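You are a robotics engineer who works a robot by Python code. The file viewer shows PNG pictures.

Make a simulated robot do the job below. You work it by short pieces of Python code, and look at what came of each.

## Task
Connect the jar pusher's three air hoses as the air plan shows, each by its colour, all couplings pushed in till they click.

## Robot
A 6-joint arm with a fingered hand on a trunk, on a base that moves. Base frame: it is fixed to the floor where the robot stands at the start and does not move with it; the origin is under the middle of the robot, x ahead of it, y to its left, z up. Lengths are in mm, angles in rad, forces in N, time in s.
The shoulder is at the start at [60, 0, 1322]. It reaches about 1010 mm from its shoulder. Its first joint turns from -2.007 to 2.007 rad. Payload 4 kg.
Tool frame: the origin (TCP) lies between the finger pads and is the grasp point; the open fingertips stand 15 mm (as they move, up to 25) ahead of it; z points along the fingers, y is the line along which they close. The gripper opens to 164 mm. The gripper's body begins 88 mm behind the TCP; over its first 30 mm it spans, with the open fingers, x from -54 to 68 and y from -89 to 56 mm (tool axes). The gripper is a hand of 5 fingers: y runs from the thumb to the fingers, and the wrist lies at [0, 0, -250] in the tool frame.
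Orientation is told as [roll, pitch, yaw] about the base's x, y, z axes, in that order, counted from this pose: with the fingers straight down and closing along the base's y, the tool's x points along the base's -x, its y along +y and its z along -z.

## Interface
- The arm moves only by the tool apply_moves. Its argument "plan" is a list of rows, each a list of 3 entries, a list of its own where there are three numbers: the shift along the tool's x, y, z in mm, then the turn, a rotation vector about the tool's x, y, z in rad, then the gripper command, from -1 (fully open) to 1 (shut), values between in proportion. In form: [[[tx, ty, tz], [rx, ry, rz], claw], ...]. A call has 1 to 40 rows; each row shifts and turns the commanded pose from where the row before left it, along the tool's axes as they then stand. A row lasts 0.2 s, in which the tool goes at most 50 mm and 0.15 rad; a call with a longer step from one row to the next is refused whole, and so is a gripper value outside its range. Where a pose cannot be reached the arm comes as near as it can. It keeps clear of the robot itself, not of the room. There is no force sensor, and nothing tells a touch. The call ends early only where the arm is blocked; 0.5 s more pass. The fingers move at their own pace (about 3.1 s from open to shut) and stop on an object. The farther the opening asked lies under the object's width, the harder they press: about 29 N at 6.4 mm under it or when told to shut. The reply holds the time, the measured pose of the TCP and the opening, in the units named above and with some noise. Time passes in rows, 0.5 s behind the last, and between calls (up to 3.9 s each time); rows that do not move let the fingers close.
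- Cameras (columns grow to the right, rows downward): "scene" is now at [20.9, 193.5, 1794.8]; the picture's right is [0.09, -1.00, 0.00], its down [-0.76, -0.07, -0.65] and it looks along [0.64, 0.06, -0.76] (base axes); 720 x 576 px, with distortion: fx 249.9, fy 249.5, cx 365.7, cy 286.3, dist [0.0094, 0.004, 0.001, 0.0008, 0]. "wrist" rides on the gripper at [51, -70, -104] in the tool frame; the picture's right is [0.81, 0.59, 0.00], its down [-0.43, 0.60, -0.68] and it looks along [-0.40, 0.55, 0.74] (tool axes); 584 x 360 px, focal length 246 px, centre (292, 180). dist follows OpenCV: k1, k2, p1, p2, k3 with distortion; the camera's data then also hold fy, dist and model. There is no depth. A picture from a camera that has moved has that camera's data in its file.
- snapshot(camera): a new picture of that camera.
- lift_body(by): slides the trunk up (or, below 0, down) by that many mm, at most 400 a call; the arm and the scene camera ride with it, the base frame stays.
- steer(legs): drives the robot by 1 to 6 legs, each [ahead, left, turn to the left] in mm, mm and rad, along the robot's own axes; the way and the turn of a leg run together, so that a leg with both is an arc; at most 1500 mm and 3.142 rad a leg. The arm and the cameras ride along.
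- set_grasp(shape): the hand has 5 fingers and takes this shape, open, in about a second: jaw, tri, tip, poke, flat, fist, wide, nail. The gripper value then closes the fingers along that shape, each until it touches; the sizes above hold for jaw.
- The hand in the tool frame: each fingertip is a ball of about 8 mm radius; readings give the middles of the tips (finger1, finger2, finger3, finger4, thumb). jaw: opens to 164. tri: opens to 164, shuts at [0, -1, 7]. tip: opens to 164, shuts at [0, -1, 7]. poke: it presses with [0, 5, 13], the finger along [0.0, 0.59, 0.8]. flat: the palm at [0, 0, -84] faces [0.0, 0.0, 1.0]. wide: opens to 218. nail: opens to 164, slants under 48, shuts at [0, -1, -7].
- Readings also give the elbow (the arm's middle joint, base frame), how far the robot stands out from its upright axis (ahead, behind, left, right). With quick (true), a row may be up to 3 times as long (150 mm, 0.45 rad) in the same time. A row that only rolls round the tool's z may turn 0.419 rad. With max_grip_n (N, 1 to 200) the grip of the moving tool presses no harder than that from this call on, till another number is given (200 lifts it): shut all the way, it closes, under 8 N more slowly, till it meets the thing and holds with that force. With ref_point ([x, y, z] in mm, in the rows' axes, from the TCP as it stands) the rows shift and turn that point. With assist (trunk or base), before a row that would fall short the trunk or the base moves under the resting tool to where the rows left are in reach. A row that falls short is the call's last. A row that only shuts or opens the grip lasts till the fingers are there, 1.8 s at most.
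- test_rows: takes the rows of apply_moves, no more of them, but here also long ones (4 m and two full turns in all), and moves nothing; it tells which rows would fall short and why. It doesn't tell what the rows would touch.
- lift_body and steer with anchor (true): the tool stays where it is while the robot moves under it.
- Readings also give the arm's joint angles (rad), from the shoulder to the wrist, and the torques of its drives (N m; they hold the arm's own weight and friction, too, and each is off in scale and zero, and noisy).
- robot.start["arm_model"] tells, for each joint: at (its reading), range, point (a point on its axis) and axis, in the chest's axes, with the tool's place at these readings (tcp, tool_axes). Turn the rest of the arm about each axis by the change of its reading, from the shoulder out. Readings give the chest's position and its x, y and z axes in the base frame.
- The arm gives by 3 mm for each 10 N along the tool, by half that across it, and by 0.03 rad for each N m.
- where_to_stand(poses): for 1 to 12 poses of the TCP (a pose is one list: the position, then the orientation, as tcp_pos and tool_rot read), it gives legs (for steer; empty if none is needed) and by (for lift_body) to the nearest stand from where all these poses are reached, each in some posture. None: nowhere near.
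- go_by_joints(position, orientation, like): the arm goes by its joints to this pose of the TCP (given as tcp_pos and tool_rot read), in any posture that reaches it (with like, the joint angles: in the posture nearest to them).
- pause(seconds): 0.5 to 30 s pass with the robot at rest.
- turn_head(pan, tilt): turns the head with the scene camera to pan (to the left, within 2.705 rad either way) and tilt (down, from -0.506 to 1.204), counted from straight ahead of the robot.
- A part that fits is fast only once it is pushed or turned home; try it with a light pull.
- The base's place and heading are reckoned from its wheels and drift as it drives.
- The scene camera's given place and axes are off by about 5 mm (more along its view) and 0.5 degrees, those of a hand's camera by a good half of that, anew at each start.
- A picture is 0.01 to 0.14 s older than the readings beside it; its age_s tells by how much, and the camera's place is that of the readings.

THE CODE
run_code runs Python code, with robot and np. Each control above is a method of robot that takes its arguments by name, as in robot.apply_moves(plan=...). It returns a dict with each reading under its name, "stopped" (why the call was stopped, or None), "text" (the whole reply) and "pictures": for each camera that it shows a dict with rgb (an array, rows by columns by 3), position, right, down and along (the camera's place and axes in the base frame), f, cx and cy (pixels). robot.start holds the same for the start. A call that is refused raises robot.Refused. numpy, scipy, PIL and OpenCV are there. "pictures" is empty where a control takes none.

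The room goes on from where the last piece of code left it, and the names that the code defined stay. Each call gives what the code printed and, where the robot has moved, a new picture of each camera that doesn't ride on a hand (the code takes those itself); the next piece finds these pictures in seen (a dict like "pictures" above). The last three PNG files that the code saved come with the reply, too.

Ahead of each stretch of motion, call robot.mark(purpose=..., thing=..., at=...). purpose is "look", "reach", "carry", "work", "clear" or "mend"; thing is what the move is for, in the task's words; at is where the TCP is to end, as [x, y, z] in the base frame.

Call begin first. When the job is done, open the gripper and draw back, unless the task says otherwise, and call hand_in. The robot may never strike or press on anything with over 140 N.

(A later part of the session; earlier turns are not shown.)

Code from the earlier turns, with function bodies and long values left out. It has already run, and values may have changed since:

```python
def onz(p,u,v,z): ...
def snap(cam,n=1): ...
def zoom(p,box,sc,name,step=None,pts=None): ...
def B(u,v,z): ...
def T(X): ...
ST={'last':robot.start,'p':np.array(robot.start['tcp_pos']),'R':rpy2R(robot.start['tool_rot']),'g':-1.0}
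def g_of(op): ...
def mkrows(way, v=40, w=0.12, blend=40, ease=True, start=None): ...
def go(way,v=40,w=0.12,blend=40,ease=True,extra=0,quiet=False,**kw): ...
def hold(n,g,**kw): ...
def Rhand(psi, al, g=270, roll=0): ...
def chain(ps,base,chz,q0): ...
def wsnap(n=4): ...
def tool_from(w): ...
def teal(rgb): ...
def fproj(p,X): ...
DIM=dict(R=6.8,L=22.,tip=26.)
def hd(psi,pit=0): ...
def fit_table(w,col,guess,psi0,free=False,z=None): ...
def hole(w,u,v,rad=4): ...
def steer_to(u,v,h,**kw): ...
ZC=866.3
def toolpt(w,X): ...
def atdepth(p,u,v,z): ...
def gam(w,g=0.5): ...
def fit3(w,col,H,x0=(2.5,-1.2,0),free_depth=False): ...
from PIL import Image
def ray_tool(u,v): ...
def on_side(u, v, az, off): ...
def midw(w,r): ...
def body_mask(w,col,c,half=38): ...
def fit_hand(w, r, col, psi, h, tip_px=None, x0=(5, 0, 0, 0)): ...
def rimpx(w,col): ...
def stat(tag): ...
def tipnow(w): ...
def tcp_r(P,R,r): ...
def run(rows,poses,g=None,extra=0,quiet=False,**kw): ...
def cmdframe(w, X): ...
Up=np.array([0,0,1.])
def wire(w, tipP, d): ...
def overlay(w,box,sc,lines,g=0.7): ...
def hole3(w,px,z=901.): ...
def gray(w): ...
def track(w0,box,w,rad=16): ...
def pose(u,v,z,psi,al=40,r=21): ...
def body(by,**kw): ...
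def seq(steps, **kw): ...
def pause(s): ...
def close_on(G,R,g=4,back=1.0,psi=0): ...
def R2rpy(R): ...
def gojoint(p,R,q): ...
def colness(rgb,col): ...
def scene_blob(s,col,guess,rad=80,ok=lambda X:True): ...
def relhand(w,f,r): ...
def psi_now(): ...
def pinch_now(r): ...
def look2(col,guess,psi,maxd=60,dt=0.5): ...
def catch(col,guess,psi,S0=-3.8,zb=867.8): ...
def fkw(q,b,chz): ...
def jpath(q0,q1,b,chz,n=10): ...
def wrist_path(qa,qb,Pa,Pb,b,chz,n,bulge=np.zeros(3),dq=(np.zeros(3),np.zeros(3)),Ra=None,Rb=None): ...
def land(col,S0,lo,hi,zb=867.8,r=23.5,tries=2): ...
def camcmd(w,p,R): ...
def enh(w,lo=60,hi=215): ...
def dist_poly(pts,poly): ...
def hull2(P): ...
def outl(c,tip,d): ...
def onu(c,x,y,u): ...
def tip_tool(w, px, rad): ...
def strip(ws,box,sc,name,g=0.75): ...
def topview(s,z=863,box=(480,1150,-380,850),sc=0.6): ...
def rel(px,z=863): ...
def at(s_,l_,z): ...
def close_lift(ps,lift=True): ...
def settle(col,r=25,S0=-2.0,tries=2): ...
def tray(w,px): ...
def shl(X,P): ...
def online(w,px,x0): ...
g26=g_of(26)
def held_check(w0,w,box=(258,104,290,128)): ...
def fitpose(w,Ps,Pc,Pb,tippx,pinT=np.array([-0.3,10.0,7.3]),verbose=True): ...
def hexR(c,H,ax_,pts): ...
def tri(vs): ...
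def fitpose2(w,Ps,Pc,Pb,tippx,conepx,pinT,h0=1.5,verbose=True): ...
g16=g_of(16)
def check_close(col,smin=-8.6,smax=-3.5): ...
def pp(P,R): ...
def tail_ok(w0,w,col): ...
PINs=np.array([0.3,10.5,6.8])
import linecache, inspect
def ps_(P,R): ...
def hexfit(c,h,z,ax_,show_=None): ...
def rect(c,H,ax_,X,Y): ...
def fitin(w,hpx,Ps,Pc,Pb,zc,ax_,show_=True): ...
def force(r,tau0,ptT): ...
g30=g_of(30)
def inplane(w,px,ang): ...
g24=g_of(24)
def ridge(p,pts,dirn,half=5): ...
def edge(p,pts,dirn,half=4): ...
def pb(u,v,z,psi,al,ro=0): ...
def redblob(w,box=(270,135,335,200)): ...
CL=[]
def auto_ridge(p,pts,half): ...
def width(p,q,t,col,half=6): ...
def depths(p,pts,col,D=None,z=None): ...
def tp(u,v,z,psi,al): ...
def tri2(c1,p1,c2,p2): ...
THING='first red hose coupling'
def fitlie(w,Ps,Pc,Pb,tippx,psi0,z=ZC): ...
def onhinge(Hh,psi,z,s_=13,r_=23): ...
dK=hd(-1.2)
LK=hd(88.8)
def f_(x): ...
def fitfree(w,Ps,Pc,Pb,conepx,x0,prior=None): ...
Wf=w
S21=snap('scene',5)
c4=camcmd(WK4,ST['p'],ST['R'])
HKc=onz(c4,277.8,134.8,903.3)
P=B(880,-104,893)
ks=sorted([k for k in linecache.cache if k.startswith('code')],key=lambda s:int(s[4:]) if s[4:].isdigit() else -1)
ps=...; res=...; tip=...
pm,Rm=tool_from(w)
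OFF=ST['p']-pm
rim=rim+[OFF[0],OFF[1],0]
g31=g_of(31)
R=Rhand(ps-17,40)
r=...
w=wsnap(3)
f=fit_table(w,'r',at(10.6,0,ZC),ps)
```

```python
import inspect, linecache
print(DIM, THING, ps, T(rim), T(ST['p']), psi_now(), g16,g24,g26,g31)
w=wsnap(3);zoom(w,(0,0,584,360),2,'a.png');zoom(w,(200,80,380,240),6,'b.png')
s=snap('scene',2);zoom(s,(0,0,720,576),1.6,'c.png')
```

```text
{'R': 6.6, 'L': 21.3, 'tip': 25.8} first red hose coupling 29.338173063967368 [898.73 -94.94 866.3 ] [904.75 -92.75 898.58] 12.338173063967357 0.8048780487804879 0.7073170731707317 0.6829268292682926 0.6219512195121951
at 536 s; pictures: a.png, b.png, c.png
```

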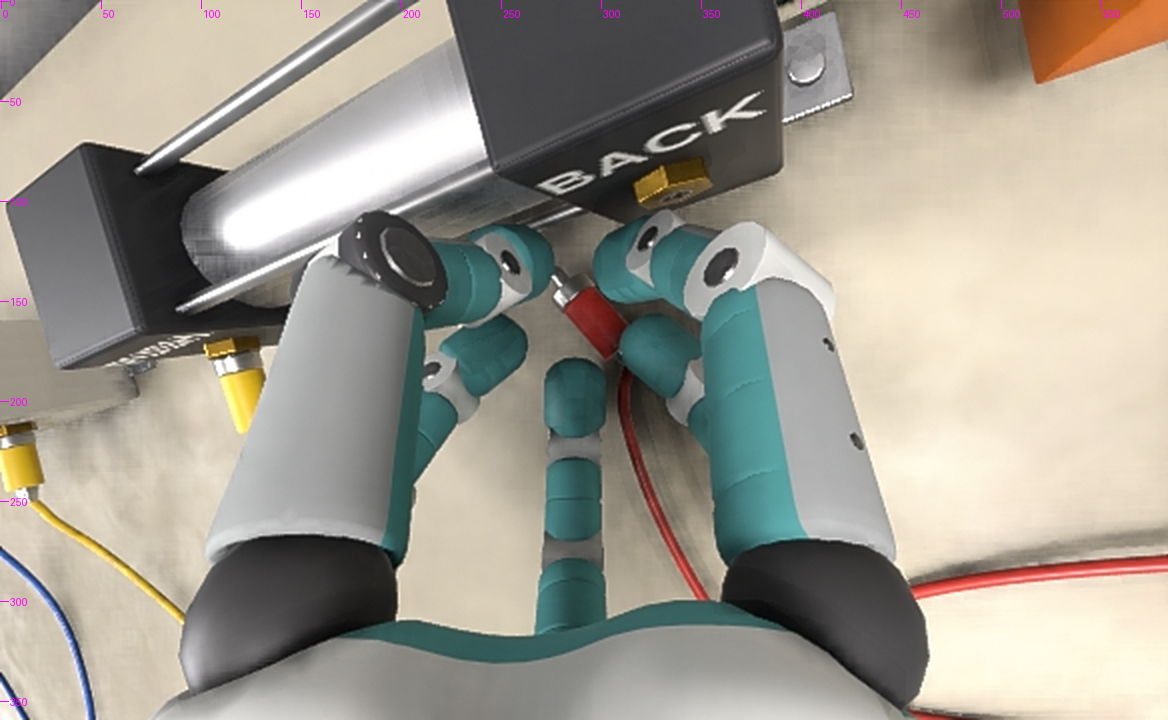

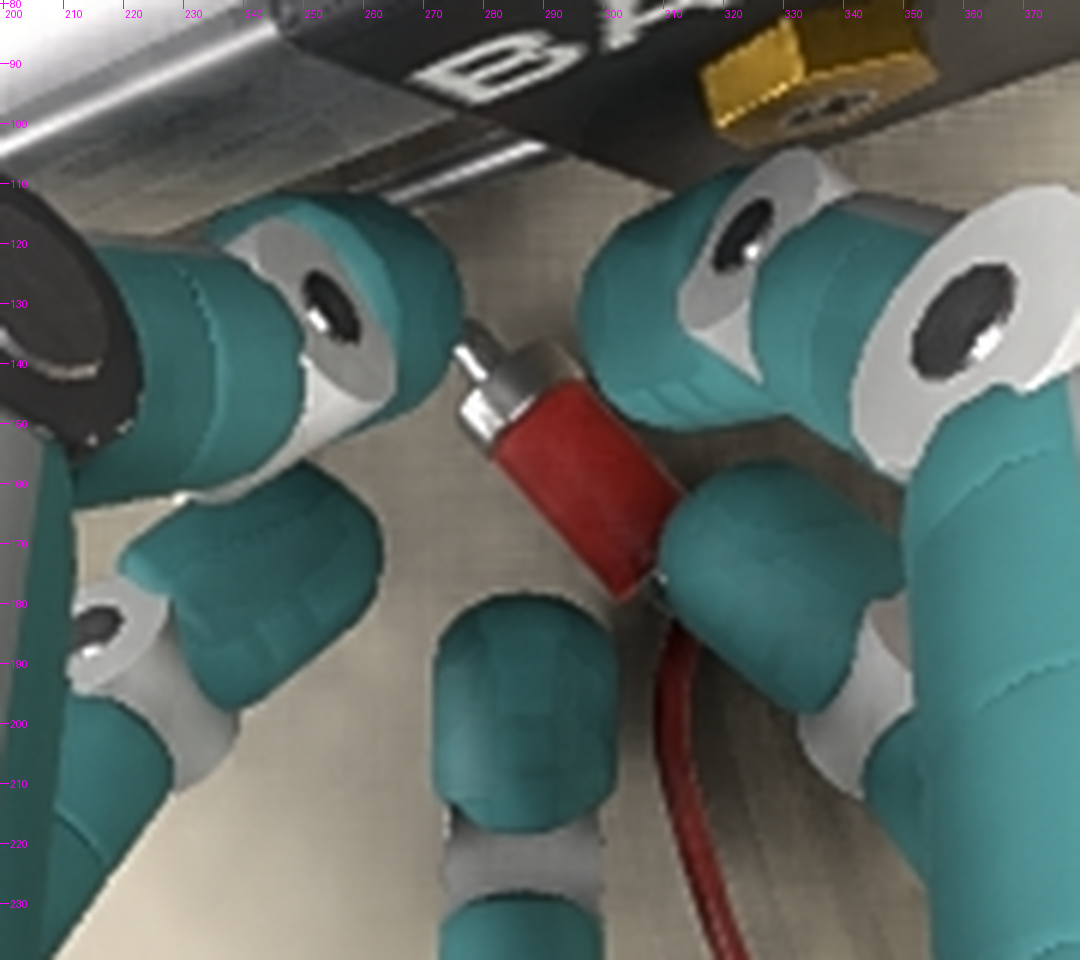

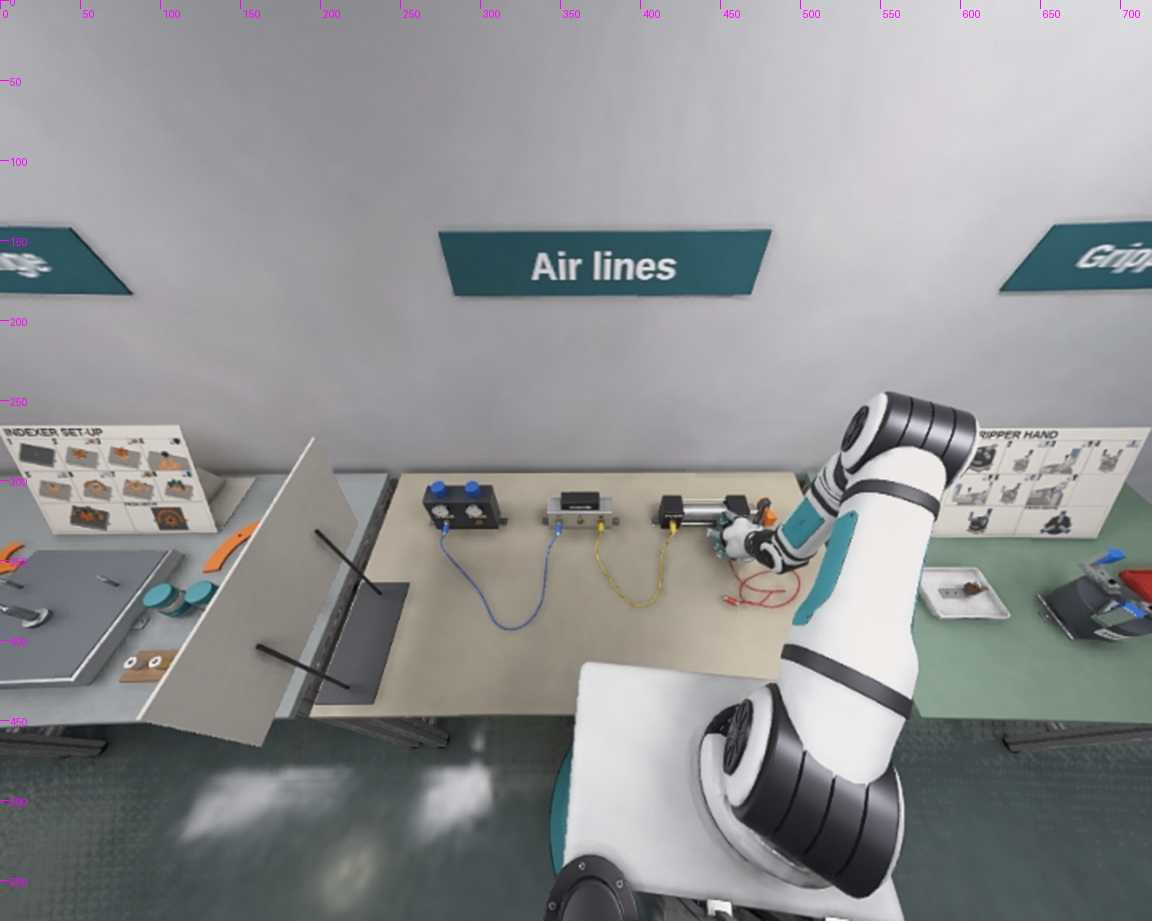

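```python
robot.mark(purpose='reach',thing=THING,at=tcp_r(at(-3.3,1.2,870.6),R,23.5).tolist())
r=go([(tcp_r(at(-3.3,1.2,870.6),R,23.5),R,g31)],v=6,extra=1,max_grip_n=7)
w=wsnap(2);CL.append(w);f=fit_table(w,'red',at(10,0,ZC),ps);print(T(f[0]),f[1:],relhand(w,f,23.5));print(np.round(r['fingertips'],1).tolist())
zoom(w,(240,110,360,240),8,'a.png')
```

```text
t 536.6 stopped None | tcp(T) [902.04 -91.43 886.1 ] rpy [-0.688, 0.0, 1.923] open 30.4 | err [-3.05  1.93 -2.08] [-0.003, 0.01, 0.004]
  q [0.419, 1.101, 0.0, 1.95, 2.332, 0.627, 0.101] tau [-0.48, -21.78, 0.38, -3.38, 0.2, 0.82, -0.13] base [315.7, 125.6, 0.041] chest z 1353.7
Traceback (most recent call last):
  File "code307", line 3, in <module>
    w=wsnap(2);CL.append(w);f=fit_table(w,'red',at(10,0,ZC),ps);print(T(f[0]),f[1:],relhand(w,f,23.5));print(np.round(r['fingertips'],1).tolist())
                              ~~~~~~~~~^^^^^^^^^^^^^^^^^^^^^^^^
  File "code42", line 26, in fit_table
    bl=blobs(m.astype(np.uint8),k)
             ^^^^^^^^
AttributeError: 'NoneType' object has no attribute 'astype'
at 537 s; pictures: scene
```

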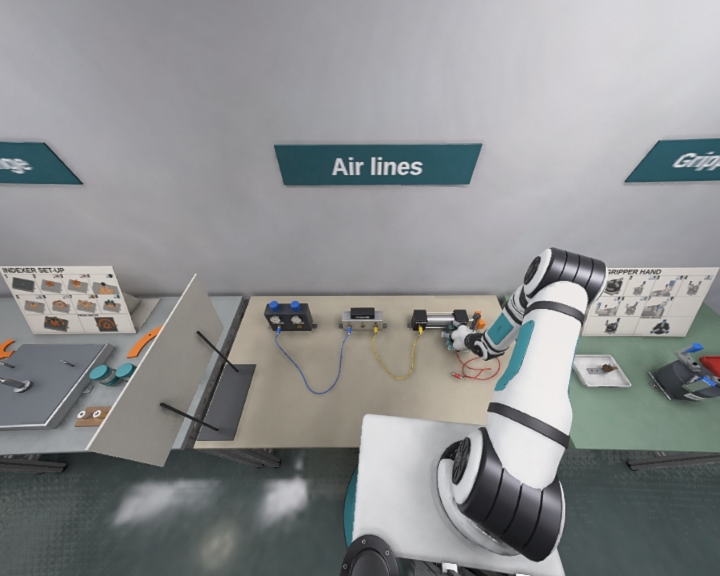

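```python
f=fit_table(w,'r',at(10,0,ZC),ps);print(T(f[0]),f[1:],relhand(w,f,23.5));print(np.round(r['fingertips'],1).tolist())
zoom(w,(240,110,360,240),8,'a.png')
```

```text
[907.38 -86.3  866.3 ] (np.float64(28.438929175690006), np.float64(25.2), array([], dtype=float64)) (-2.6672435830434833, -1.6362562024076694, 868.5034899176337)
[[22.0, -6.8, 7.3], [14.3, 19.3, 5.9], [-12.2, 17.9, 6.7], [-21.5, -7.7, 6.8], [-0.5, -23.2, 7.0]]
at 537 s; pictures: a.png
```

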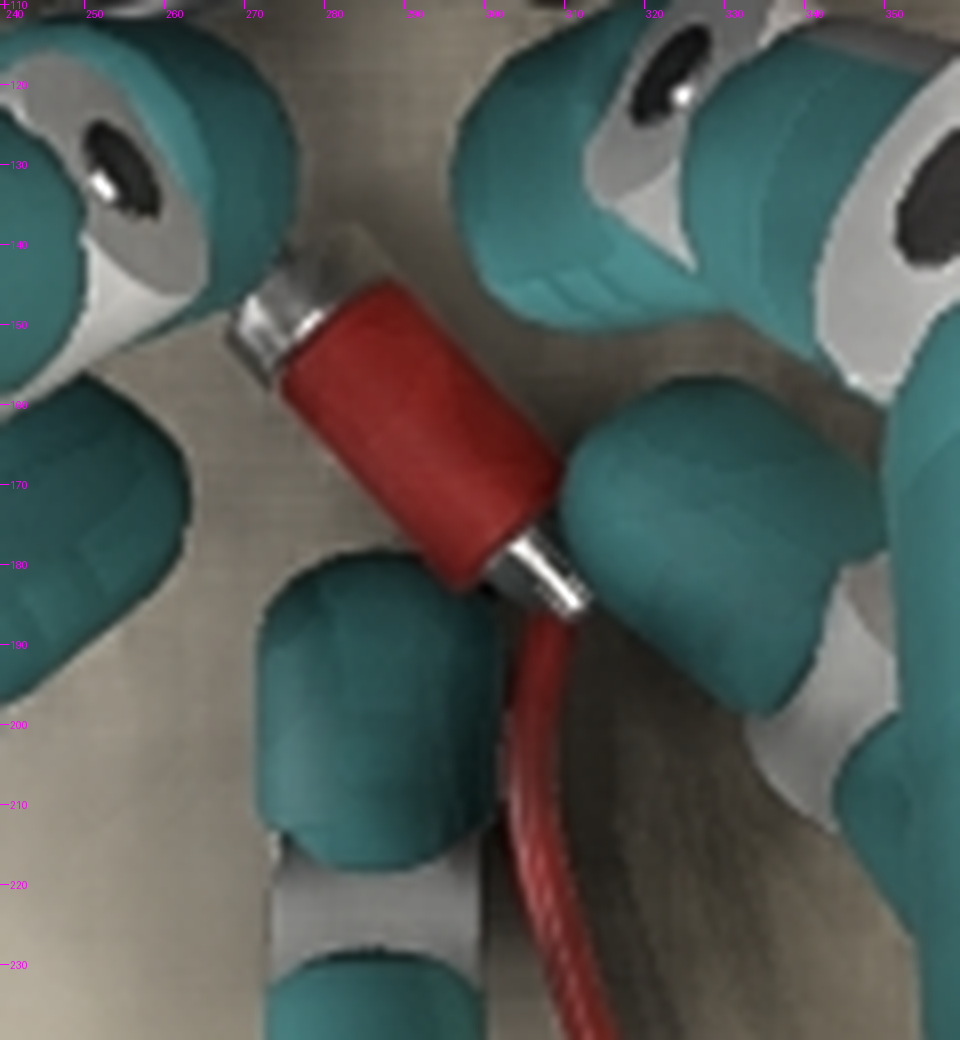

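```python
robot.mark(purpose='reach',thing=THING,at=(ST['p']-Up*3).tolist())
p0=ST['p'].copy();bk=-hd(psi_now())
r=seq([(p0-Up*0.8+bk*0.5,None,g_of(25)),(p0-Up*1.8+bk*1.0,None,g16),(p0-Up*2.6+bk*1.5,None,g16),(p0-Up*3.0+bk*1.5,None,g16),(None,None,g16)],max_grip_n=7)
w=wsnap(2);CL.append(w);print(np.round(r['fingertips'],1).tolist())
zoom(w,(240,110,360,240),8,'a.png')
```

```text
t 538.3 stopped None | tcp(T) [900.67 -91.14 882.5 ] rpy [-0.688, 0.001, 1.923] open 21.4 | err [-2.96  2.54 -2.68] [-0.004, 0.009, 0.004]
  q [0.422, 1.11, 0.0, 1.946, 2.33, 0.628, 0.096] tau [-0.45, -22.05, 0.35, -3.79, 0.04, 0.93, -0.08] base [315.7, 125.6, 0.041] chest z 1353.7
[[9.6, -2.8, 1.5], [10.7, 9.8, 4.7], [-10.6, 8.5, 4.2], [-9.7, -4.0, 1.3], [0.0, -13.1, 4.7]]
at 538 s; pictures: scene, a.png
```

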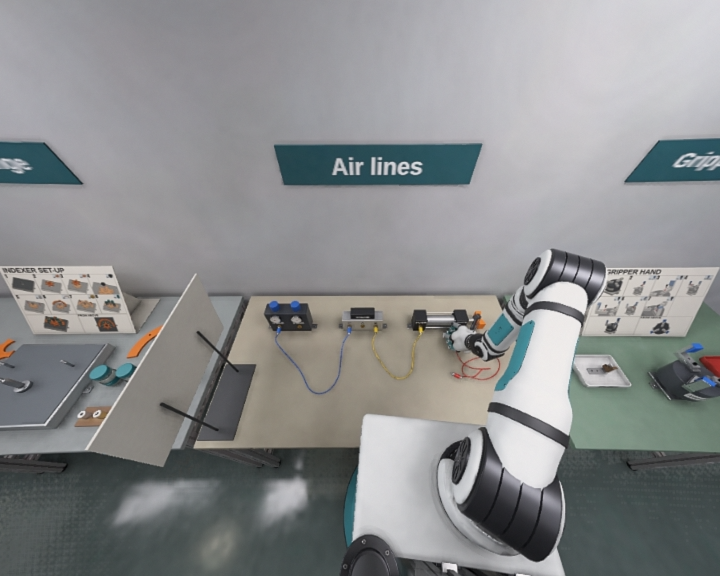

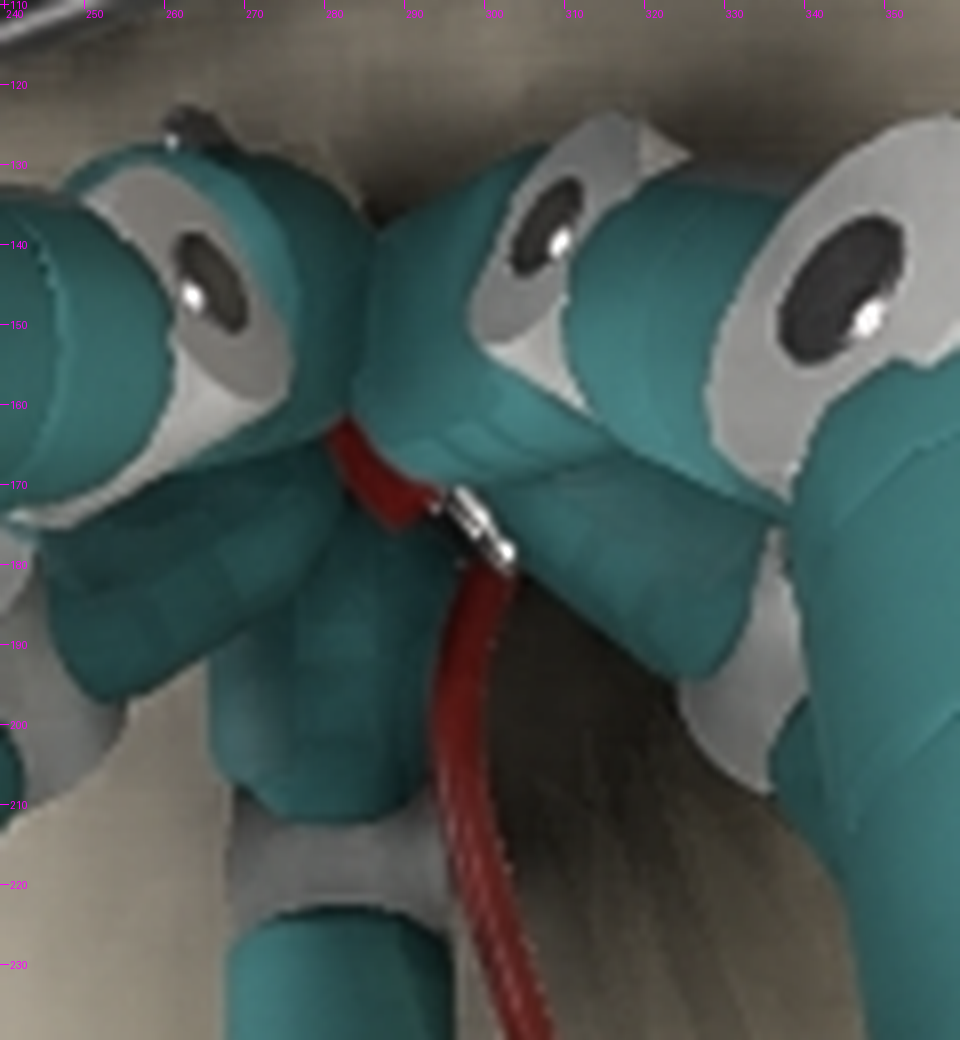

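```python
print(len(CL))
p,Rm=tool_from(w)
for t in r['fingertips']:
    X=p+Rm@np.array(t);print(t,fproj(w,X)[0].round(1),T(X).round(1))
for px in [(262,124),(301,180),(291,171)]:
    for z in (866,869,872): print(px,z,T(onz(w,*px,z)).round(1), (Rm.T@(onz(w,*px,z)-p)).round(1))
ims=[gam(c,0.7)[110:230,245:345] for c in CL[-24:]]
rows=[np.hstack(ims[i:i+6]+[np.zeros_like(ims[0])]*(6-len(ims[i:i+6]))) for i in range(0,len(ims),6)]
Image.fromarray(np.vstack(rows)).resize((600*3,120*3*len(rows)),Image.LANCZOS).save('a.png')
```

```text
3
[9.6, -2.8, 1.5] [297.3 157.2] [ 908.9 -100.2  884.8]
[10.7, 9.8, 4.7] [311.6 167.5] [ 901.6 -103.   874.3]
[-10.6, 8.5, 4.2] [279.9 182.8] [897.7 -82.  875.5]
[-9.7, -4.0, 1.3] [267.3 172.2] [905.5 -81.2 885.7]
[0.0, -13.1, 4.7] [271.2 149.2] [916.5 -88.7 888.9]
(262, 124) 866 [935.9 -75.9 866. ] [ -8.2 -15.3  36.2]
(262, 124) 869 [935.2 -77.4 869. ] [ -6.9 -16.4  33.2]
(262, 124) 872 [934.5 -78.9 872. ] [ -5.6 -17.5  30.2]
(301, 180) 866 [895.8 -91.7 866. ] [-1.6 17.6  9. ]
(301, 180) 869 [896.  -92.9 869. ] [-0.4 15.7  6.7]
(301, 180) 872 [896.1 -94.  872. ] [ 0.8 13.9  4.3]
(291, 171) 866 [902.7 -86.8 866. ] [-4.8 11.6 14. ]
(291, 171) 869 [902.7 -88.1 869. ] [-3.6  9.9 11.5]
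(291, 171) 872 [902.7 -89.4 872. ] [-2.4  8.2  9. ]
at 538 s; pictures: a.png
```

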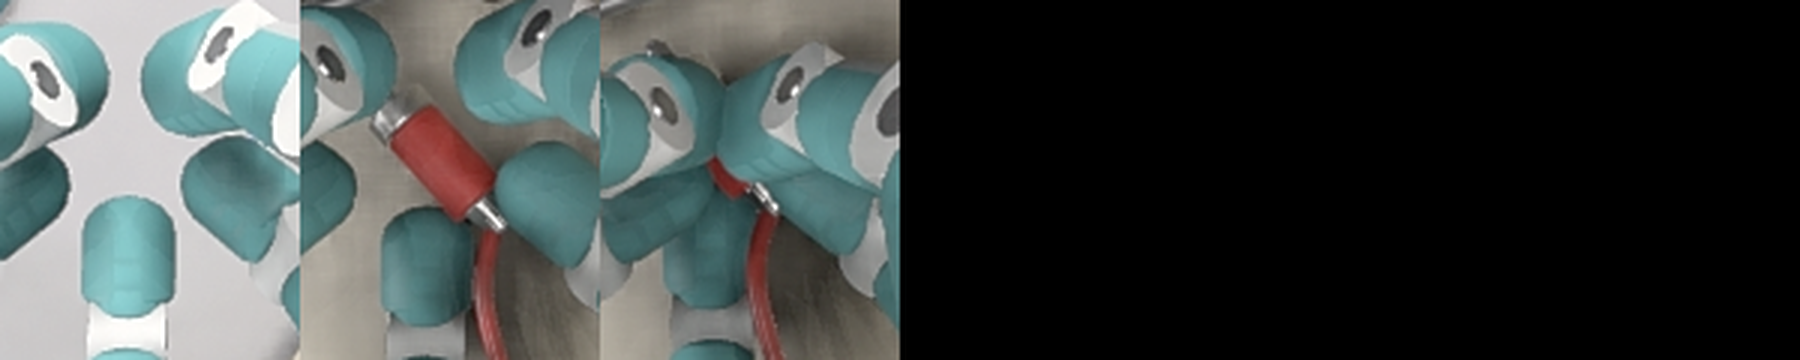

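```python
robot.mark(purpose='carry',thing=THING,at=(ST['p']+Up*20).tolist())
r=hold(2,1.0,max_grip_n=7);print(np.round(r['fingertips'],1).tolist());w1=wsnap(1)
R2=Rhand(12.3,45);P2=ST['p']+ST['R']@PINs+Up*20-hd(12)*12
r=go([(ps_(P2,R2),R2,1.0)],v=8,w=0.04,max_grip_n=7);print(np.round(r['fingertips'],1).tolist())
w=wsnap(2);CL+= [w1,w]
strip([w1,w],(240,100,350,230),7,'a.png')
```

```text
t 543.7 stopped None | tcp(T) [900.67 -91.14 882.4 ] rpy [-0.688, 0.0, 1.923] open 15.3 | err [-2.96  2.54 -2.78] [-0.003, 0.01, 0.004]
  q [0.422, 1.11, 0.0, 1.946, 2.33, 0.628, 0.096] tau [-0.33, -22.19, 0.35, -3.72, 0.11, 0.96, -0.13] base [315.7, 125.6, 0.041] chest z 1353.7
[[9.0, -2.6, 3.2], [11.2, 9.7, 6.1], [-10.7, 8.6, 6.6], [-8.6, -4.6, 4.1], [-0.7, -12.7, 5.4]]
t 545.6 stopped None | tcp(T) [888.51 -94.56 902.5 ] rpy [-0.777, -0.002, 1.924] open 15.3 | err [-2.35  1.84 -2.96] [-0.001, 0.009, 0.006]
  q [0.475, 1.084, 0.0, 2.014, 2.325, 0.747, 0.044] tau [0.1, -21.91, 0.35, -3.32, 0.04, 0.92, -0.06] base [315.7, 125.6, 0.041] chest z 1353.7
[[9.0, -2.6, 3.2], [11.2, 9.7, 6.1], [-10.7, 8.6, 6.6], [-8.6, -4.6, 4.1], [-0.7, -12.7, 5.4]]
at 546 s; pictures: scene, a.png
```

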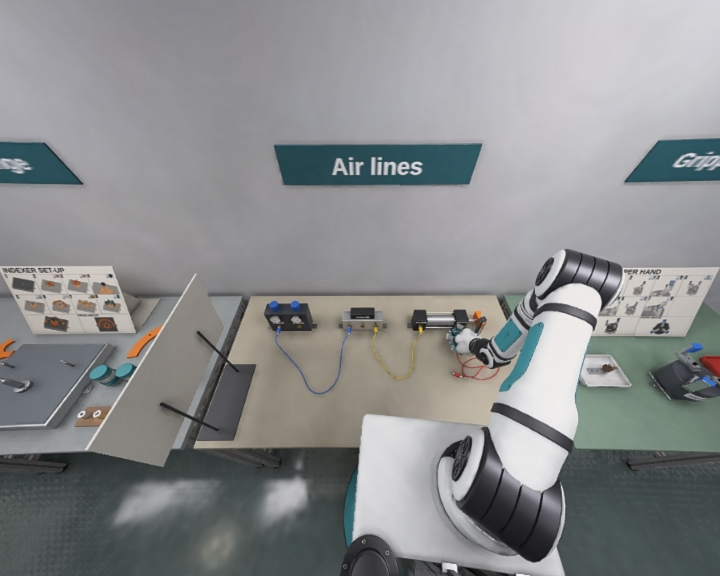

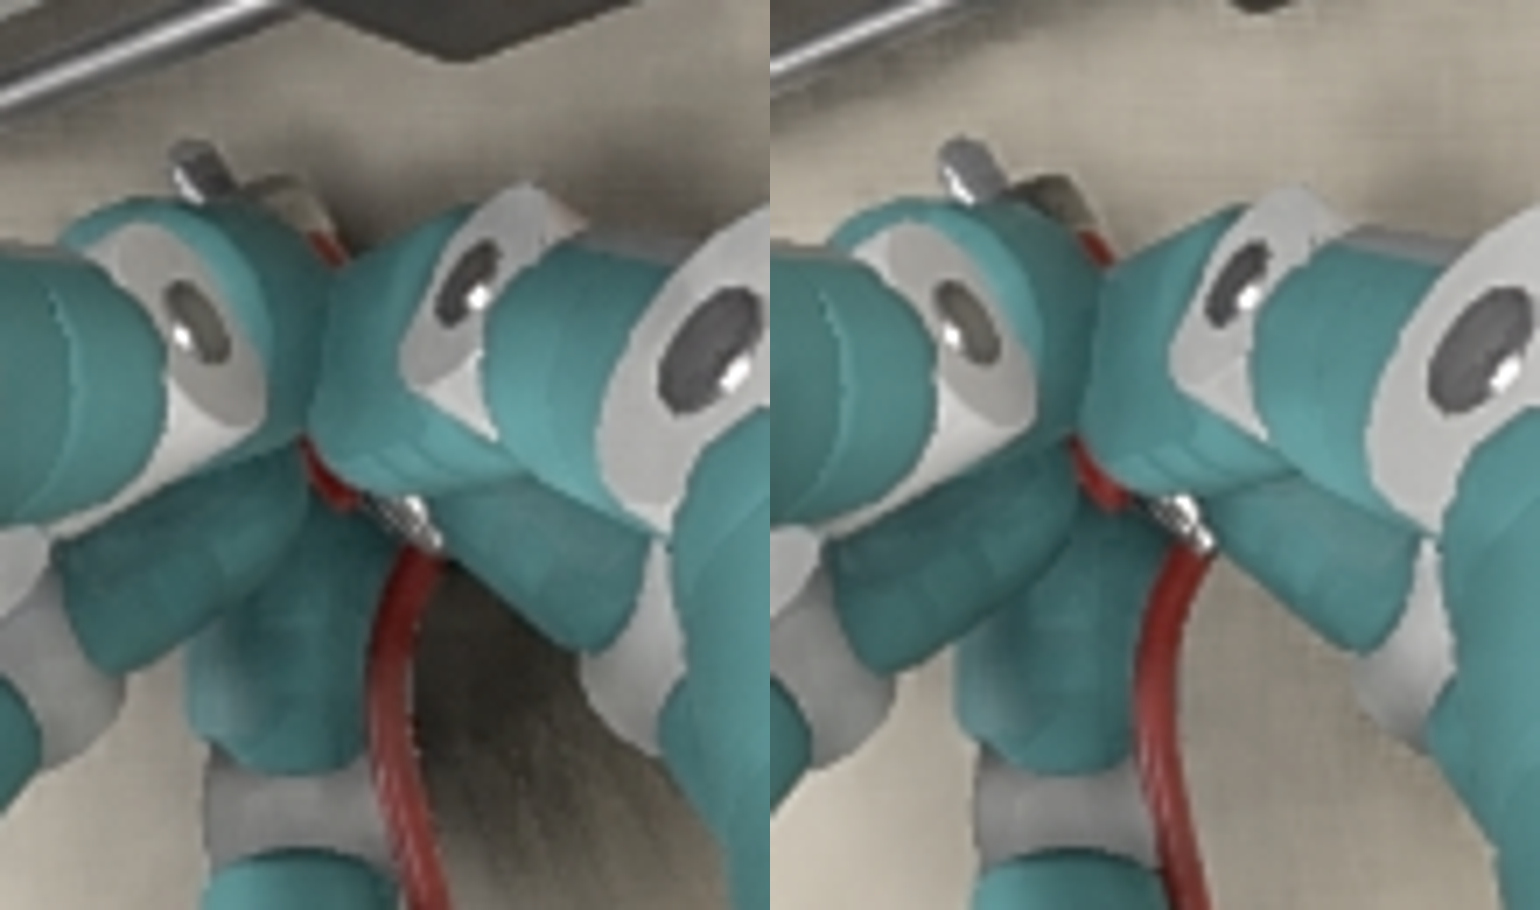

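```python
w=wsnap(6);Wr1=w
zoom(gam(w,0.7),(255,110,310,190),14,'a.png',step=5)
print(robot.snapshot(camera='wrist')['time_s'])
```

```text
Traceback (most recent call last):
  File "code312", line 3, in <module>
    print(robot.snapshot(camera='wrist')['time_s'])
          ~~~~~~~~~~~~~~~~~~~~~~~~~~~~~~^^^^^^^^^^
KeyError: 'time_s'
at 549 s; pictures: a.png
```

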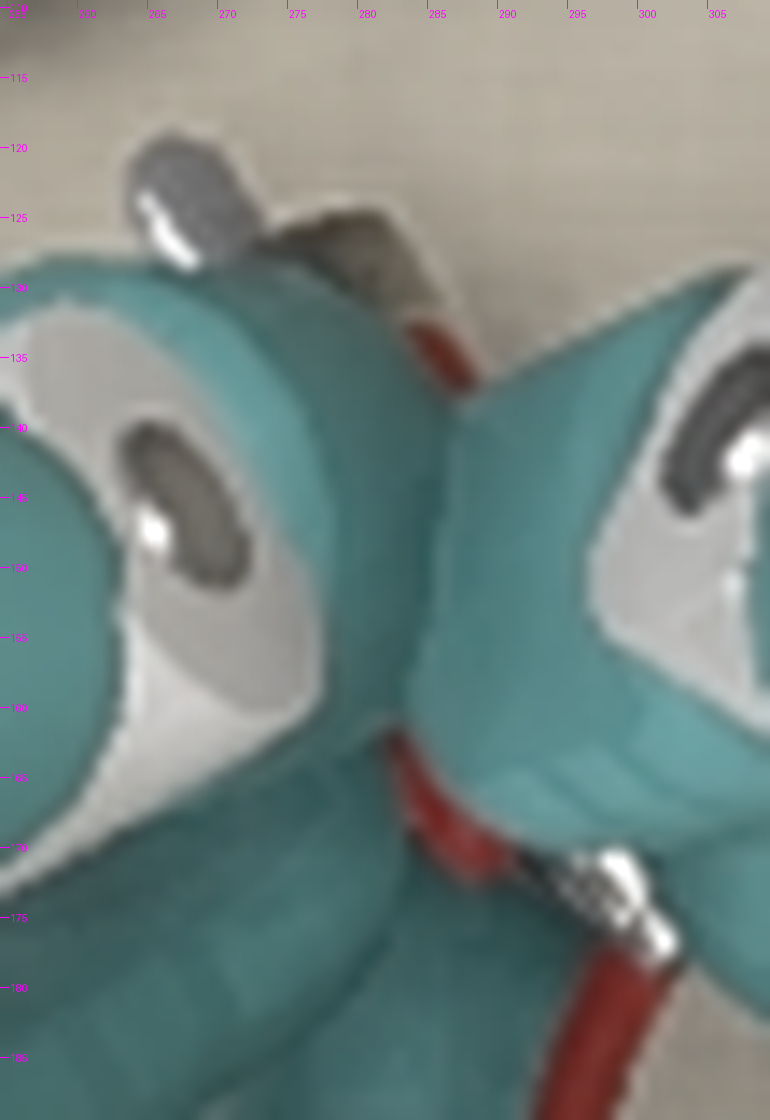

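```python
PINr=np.array([0.25,9.15,6.35])
Ps=[(263.4,123),(264.2,120.3),(266.5,118.9),(269,119.5),(271,122),(273,125.5),(264.4,126)]
Pc=[(275,125.6),(278,124.6),(281,124.4),(283,126),(285.5,130)]
Pb=[(286.3,133.2),(288.5,137),(287.3,172.5),(289.5,172.3)]
for h0 in (-1,1.5,3):
    o=fitpose2(w,Ps,Pc,Pb,(267,122.5),(299.7,177.8),PINr,h0=h0)
o=fitpose2(w,Ps,Pc,Pb,(267,122.5),(299.7,177.8),PINr,h0=0.5)
c=camcmd(w,ST['p'],ST['R'])
Image.fromarray(overlay(c,(255,110,310,190),12,wire(c,o['tip'],o['d']))).save('a.png')
print(psi_now())
```

```text
{'tip': array([926.83, -82.84, 889.17]), 'd': array([ 0.93,  0.36, -0.09]), 'head': np.float64(21.3), 'pitch': np.float64(-5.3), 'ahead': np.float64(40.8), 'lat': np.float64(0.5), 'h': np.float64(1.6), 'tipT': array([ -5.58, -15.38,  38.41]), 'dT': array([-0.16, -0.63,  0.76]), 'res': array([ 0.1,  0. , -0. ,  0.2,  0.3,  0.4, -0.1,  0.4,  0.1, -0.4, -0.2,
       -0.2, -0.2, -0.1,  0.5,  0.2,  0.1, -0.7])} cost 0.91
{'tip': array([926.98, -82.68, 888.88]), 'd': array([ 0.93,  0.36, -0.08]), 'head': np.float64(21.1), 'pitch': np.float64(-4.6), 'ahead': np.float64(41.0), 'lat': np.float64(0.2), 'h': np.float64(2.4), 'tipT': array([ -5.71, -15.3 ,  38.74]), 'dT': array([-0.15, -0.64,  0.75]), 'res': array([ 0.1,  0.1,  0. ,  0.2,  0.3,  0.4, -0.1,  0.3, -0. , -0.4, -0.2,
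       -0.2, -0.2, -0.1,  0.5,  0.1,  0.1, -0.7])} cost 0.74
{'tip': array([927.07, -82.58, 888.72]), 'd': array([ 0.93,  0.36, -0.07]), 'head': np.float64(21.0), 'pitch': np.float64(-4.1), 'ahead': np.float64(41.1), 'lat': np.float64(0.1), 'h': np.float64(2.9), 'tipT': array([ -5.79, -15.26,  38.94]), 'dT': array([-0.15, -0.65,  0.75]), 'res': array([ 0.1,  0.1,  0.1,  0.2,  0.3,  0.4, -0.1,  0.2, -0.1, -0.4, -0.3,
       -0.2, -0.2, -0.1,  0.4,  0. ,  0.2, -0.7])} cost 0.72
{'tip': array([926.92, -82.74, 889.  ]), 'd': array([ 0.93,  0.36, -0.08]), 'head': np.float64(21.2), 'pitch': np.float64(-4.8), 'ahead': np.float64(40.9), 'lat': np.float64(0.3), 'h': np.float64(2.1), 'tipT': array([ -5.66, -15.33,  38.61]), 'dT': array([-0.15, -0.64,  0.76]), 'res': array([ 0.1,  0.1,  0. ,  0.2,  0.3,  0.4, -0.1,  0.3,  0. , -0.4, -0.2,
       -0.2, -0.2, -0.1,  0.5,  0.1,  0.1, -0.7])} cost 0.79
12.300000000000002
at 549 s; pictures: a.png
```

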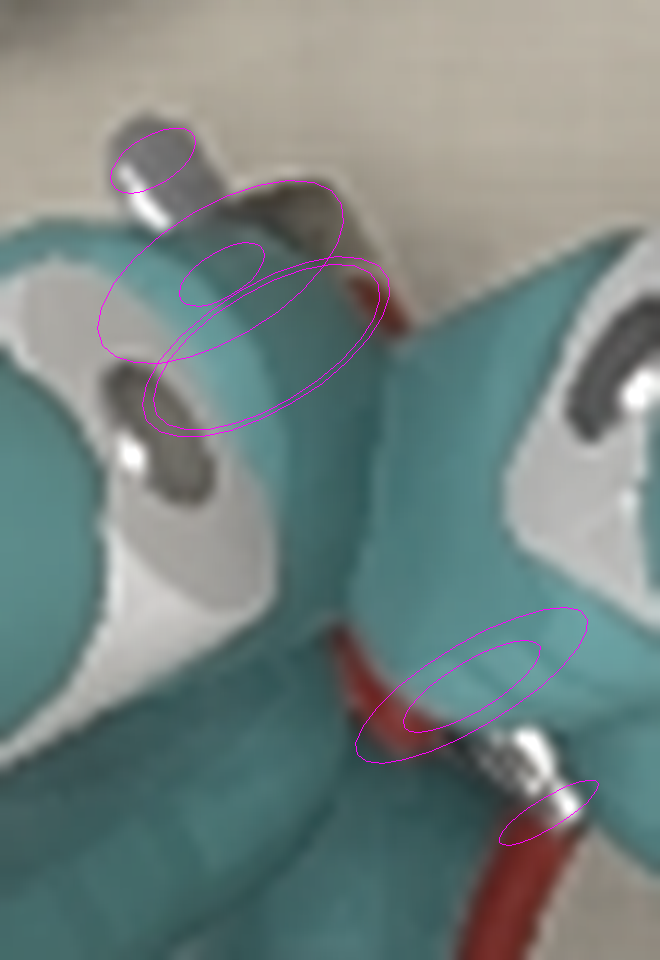

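```python
tipT=np.array([-5.7,-15.3,38.75]);dT=np.array([-0.15,-0.64,0.755]);dT/=np.linalg.norm(dT)
def ptip(X,psi,al): Rr=Rhand(psi,al);return (np.array(X)-Rr@tipT,Rr,None)
print(T(HKc))
for psi in (-6,-8,-10):
    for al in (49.6,):
        P,Rr,_=ptip(HKc-dK*14,psi,al);d=T(Rr@dT);print(psi,al,np.degrees(np.arctan2(d[1],d[0])).round(1),np.degrees(np.arcsin(d[2])).round(1))
        rows,poses=mkrows([(P,Rr,None),(P+dK*28,Rr,None)],v=20,w=0.08)
        print(robot.test_rows(plan=rows)['text'][:300])
```

```text
[ 931.75 -129.19  903.3 ]
-6 49.6 2.6 -0.1
every row is in reach
fingertips at the last pose, as now bent (base frame): [[917.0, -17.0, 914.0], [911.0, -19.0, 902.0], [911.0, 3.0, 903.0], [918.0, 1.0, 914.0], [925.0, -8.0, 921.0]]
-8 49.6 0.6 -0.1
every row is in reach
fingertips at the last pose, as now bent (base frame): [[917.0, -16.0, 914.0], [911.0, -18.0, 903.0], [911.0, 4.0, 903.0], [918.0, 2.0, 914.0], [925.0, -7.0, 921.0]]
-10 49.6 -1.4 -0.1
every row is in reach
fingertips at the last pose, as now bent (base frame): [[916.0, -14.0, 914.0], [910.0, -16.0, 903.0], [912.0, 6.0, 903.0], [918.0, 3.0, 914.0], [925.0, -6.0, 921.0]]
at 551 s; pictures: scene
```

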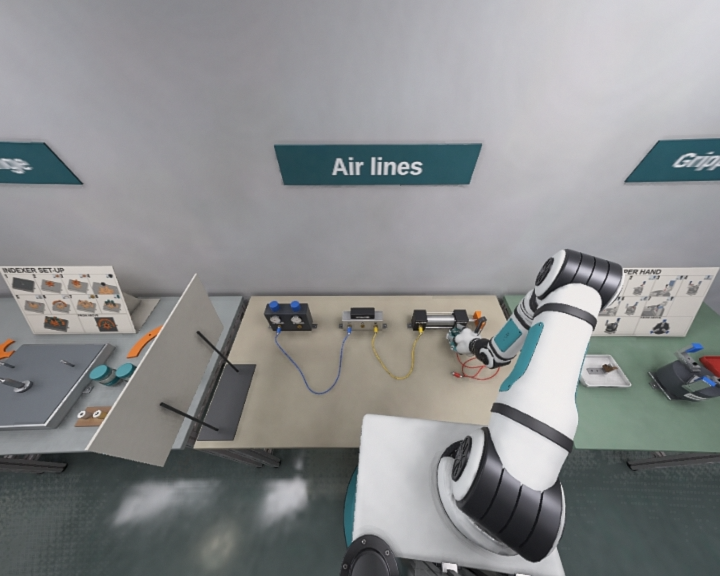

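```python
b=ST['last']['robot x, y, heading'];cz=ST['last']['chest position'][2];q0=ST['last']['joint angles']
for psi in (-7,-8,-9,-10):
    P,Rr,_=ptip(HKc-dK*14,psi,49.6)
    print(psi,chain([(ST['p'],ST['R']),(P,Rr),(P+dK*30,Rr)],b,cz,q0))
```

```text
-7 [([0.46, 1.09, 0.0, 2.1, 2.73, 0.9, -0.02], 'minlim', 0.13, 'jump', 0.04, 'err', 0, 'elbow', [670.0, -95.0, 1484.0], 'wrist', [689.0, -107.0, 1079.0]), ([0.42, 1.09, 0.0, 2.03, 2.75, 0.85, 0.01], 'minlim', 0.11, 'jump', 0.01, 'err', 0, 'elbow', [677.0, -84.0, 1482.0], 'wrist', [719.0, -107.0, 1079.0])]
-8 [([0.44, 1.09, 0.0, 2.1, 2.76, 0.91, -0.02], 'minlim', 0.1, 'jump', 0.04, 'err', 0, 'elbow', [672.0, -92.0, 1484.0], 'wrist', [689.0, -103.0, 1079.0]), ([0.41, 1.09, 0.0, 2.03, 2.78, 0.85, 0.01], 'minlim', 0.08, 'jump', 0.01, 'err', 0, 'elbow', [679.0, -81.0, 1482.0], 'wrist', [719.0, -103.0, 1079.0])]
-9 [([0.43, 1.09, 0.0, 2.11, 2.79, 0.91, -0.02], 'minlim', 0.08, 'jump', 0.05, 'err', 0, 'elbow', [673.0, -89.0, 1485.0], 'wrist', [690.0, -99.0, 1079.0]), ([0.4, 1.09, 0.0, 2.04, 2.81, 0.85, 0.01], 'minlim', 0.05, 'jump', 0.01, 'err', 0, 'elbow', [680.0, -78.0, 1483.0], 'wrist', [720.0, -99.0, 1079.0])]
-10 [([0.42, 1.08, 0.0, 2.11, 2.82, 0.92, -0.02], 'minlim', 0.05, 'jump', 0.05, 'err', 0, 'elbow', [675.0, -86.0, 1485.0], 'wrist', [690.0, -95.0, 1079.0]), ([0.39, 1.09, 0.0, 2.04, 2.84, 0.86, 0.0], 'minlim', 0.03, 'jump', 0.01, 'err', 0, 'elbow', [682.0, -75.0, 1483.0], 'wrist', [720.0, -95.0, 1079.0])]
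at 551 s; pictures: none, as the robot has not moved
```

```python
PSI,AL=-8.5,49.6
way=[ptip(B(916,-103,900),2,48),ptip(HKc-dK*10,PSI,AL)]
robot.mark(purpose='carry',thing=THING,at=way[-1][0].tolist())
r=go(way,v=12,w=0.06,blend=12,extra=1,max_grip_n=7);print(np.round(r['fingertips'],1).tolist())
w=wsnap(5);Wk=w;tauf=np.array(r['joint torques'])
c=camcmd(w,ST['p'],ST['R'])
print(fproj(c,HKc),fproj(c,ST['p']+ST['R']@tipT))
zoom(gam(w,0.7),(235,80,310,190),10,'a.png',step=5,pts=[fproj(c,HKc)[0]])
```

```text
t 553.2 stopped None | tcp(T) [ 879.38 -125.82  913.6 ] rpy [-0.855, -0.002, 1.558] open 15.3 | err [-2.53  2.97 -3.16] [0.002, 0.011, 0.003]
  q [0.428, 1.084, 0.0, 2.107, 2.78, 0.902, -0.021] tau [-0.69, -21.2, 0.42, -2.31, 0.09, 1.04, -0.13] base [315.7, 125.6, 0.041] chest z 1353.7
[[9.0, -2.6, 3.2], [11.2, 9.7, 6.1], [-10.7, 8.6, 6.6], [-8.6, -4.6, 4.1], [-0.7, -12.7, 5.4]]
[[258.49 107.71]] [[265.42 119.84]]
at 554 s; pictures: scene, a.png
```

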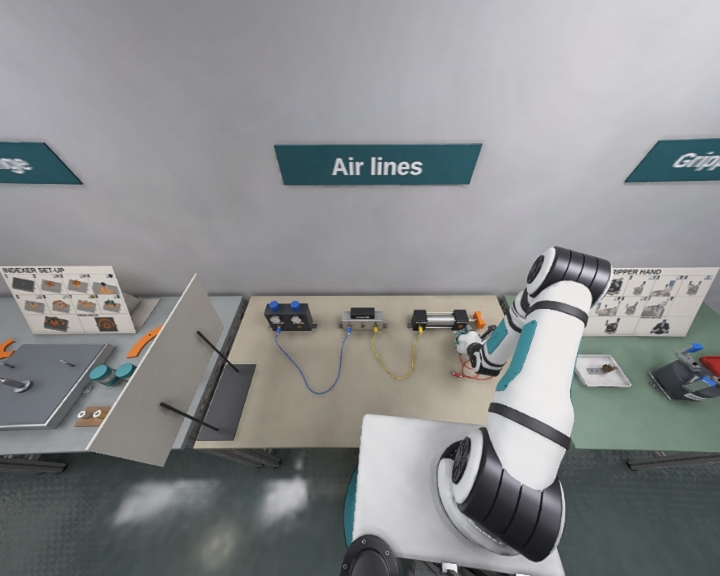

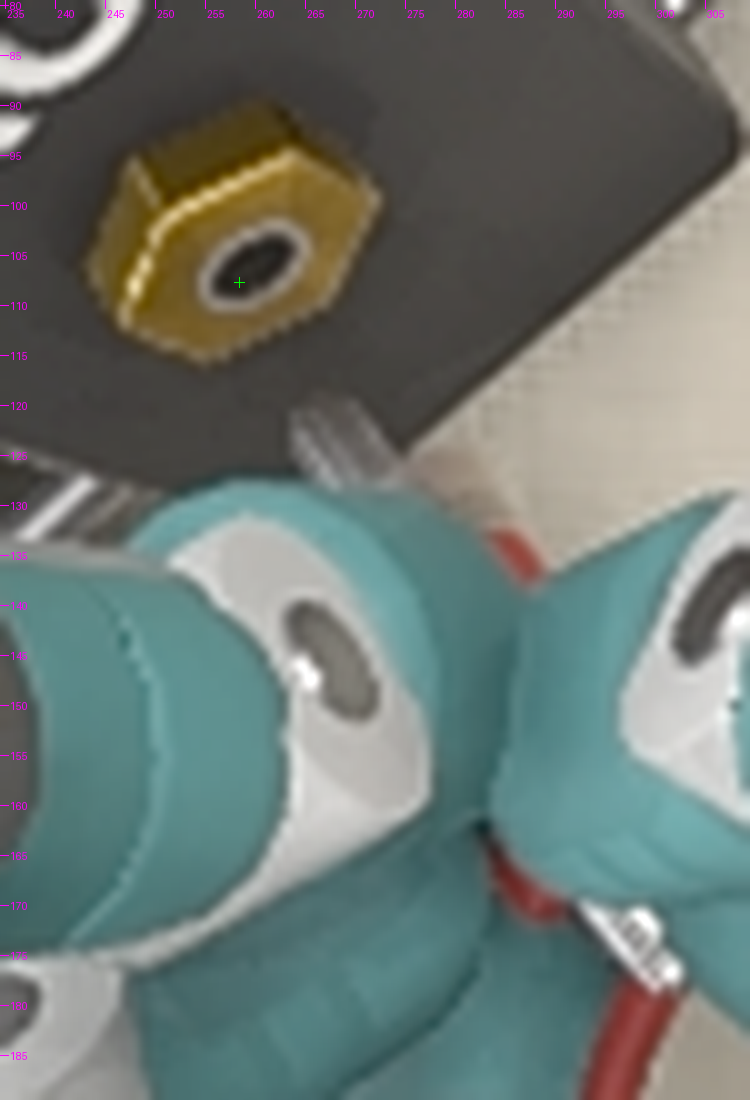

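```python
hp=hole(w,260,106);H=onz(c,*hp,903.3);print(hp,T(H))
for nm,dv in (('ax',dK),('left',LK),('up',Up)): print(nm,(fproj(c,H+dv)[0]-fproj(c,H)[0]).round(2))
HK2=H
way=[ptip(H-dK*6,PSI,AL),ptip(H-dK*1.0,PSI,AL)]
robot.mark(purpose='carry',thing=THING,at=way[-1][0].tolist())
r=go(way,v=3,blend=3,extra=1,max_grip_n=7);print(force(r,tauf,tipT))
w=wsnap(4);c=camcmd(w,ST['p'],ST['R'])
zoom(gam(w,0.7),(240,90,300,150),14,'a.png',step=5,pts=[fproj(c,H)[0]])
```

```text
[259.79 106.25] [ 931.88 -130.47  903.3 ]
ax [-0.69 -1.19]
left [-1.11  1.  ]
up [-0.88 -0.46]
t 555.4 stopped None | tcp(T) [ 889.44 -127.57  914.9 ] rpy [-0.855, -0.002, 1.558] open 15.3 | err [-1.61  2.69 -1.86] [0.002, 0.011, 0.003]
  q [0.422, 1.084, 0.0, 2.087, 2.78, 0.885, -0.012] tau [-0.67, -20.94, 0.41, -2.85, 0.04, 1.07, -0.06] base [315.7, 125.6, 0.041] chest z 1353.7
(array([ 1.4, -0.1, -1.1]), array([-0.25, -0.22,  0.04,  0.04, -0.03, -0.07]))
at 556 s; pictures: scene, a.png
```

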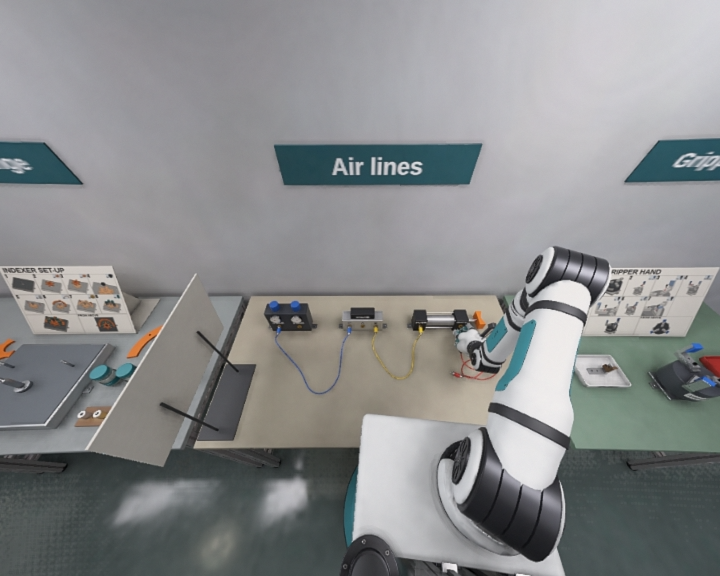

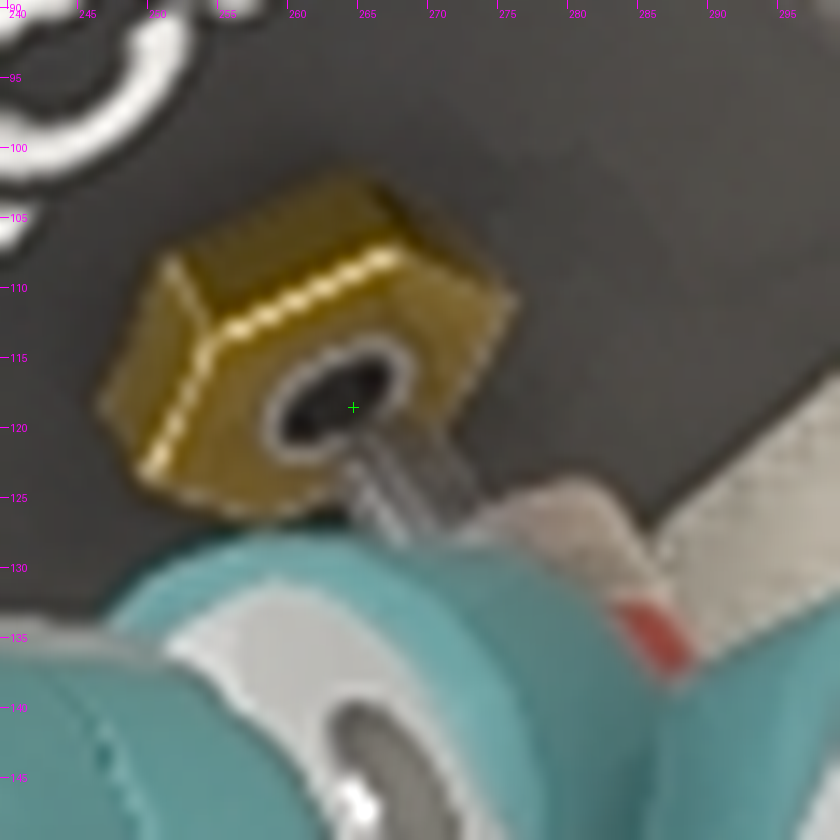

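```python
robot.mark(purpose='work',thing=THING,at=(ST['p']+dK*5).tolist())
p0=ST['p'].copy()
r=seq([(p0+dK*1.5+LK*0.3,None,1.0),(p0+dK*3.2+LK*0.35,None,1.0),(p0+dK*5+LK*0.35,None,1.0)],max_grip_n=7);print(force(r,tauf,tipT),np.round(r['fingertips'],1).tolist())
w=wsnap(3);print(hole(w,266,122))
zoom(gam(w,0.7),(240,90,310,190),10,'a.png',step=5)
```

```text
t 556.9 stopped None | tcp(T) [ 893.91 -126.56  913.  ] rpy [-0.855, -0.001, 1.56] open 15.3 | err [-2.14  3.46 -3.76] [0.001, 0.011, 0.005]
  q [0.414, 1.084, 0.0, 2.079, 2.786, 0.874, -0.007] tau [-1.29, -22.16, 0.35, -4.54, 0.04, 1.56, -0.07] base [315.7, 125.6, 0.039] chest z 1353.3
(array([ 4.8, -0.5, -1.6]), array([-0.13, -0.14,  0.02,  0.02, -0.02, -0.05])) [[9.0, -2.6, 3.2], [11.2, 9.7, 6.1], [-10.7, 8.6, 6.6], [-8.6, -4.6, 4.1], [-0.7, -12.7, 5.4]]
[268.76 121.66]
at 557 s; pictures: scene, a.png
```

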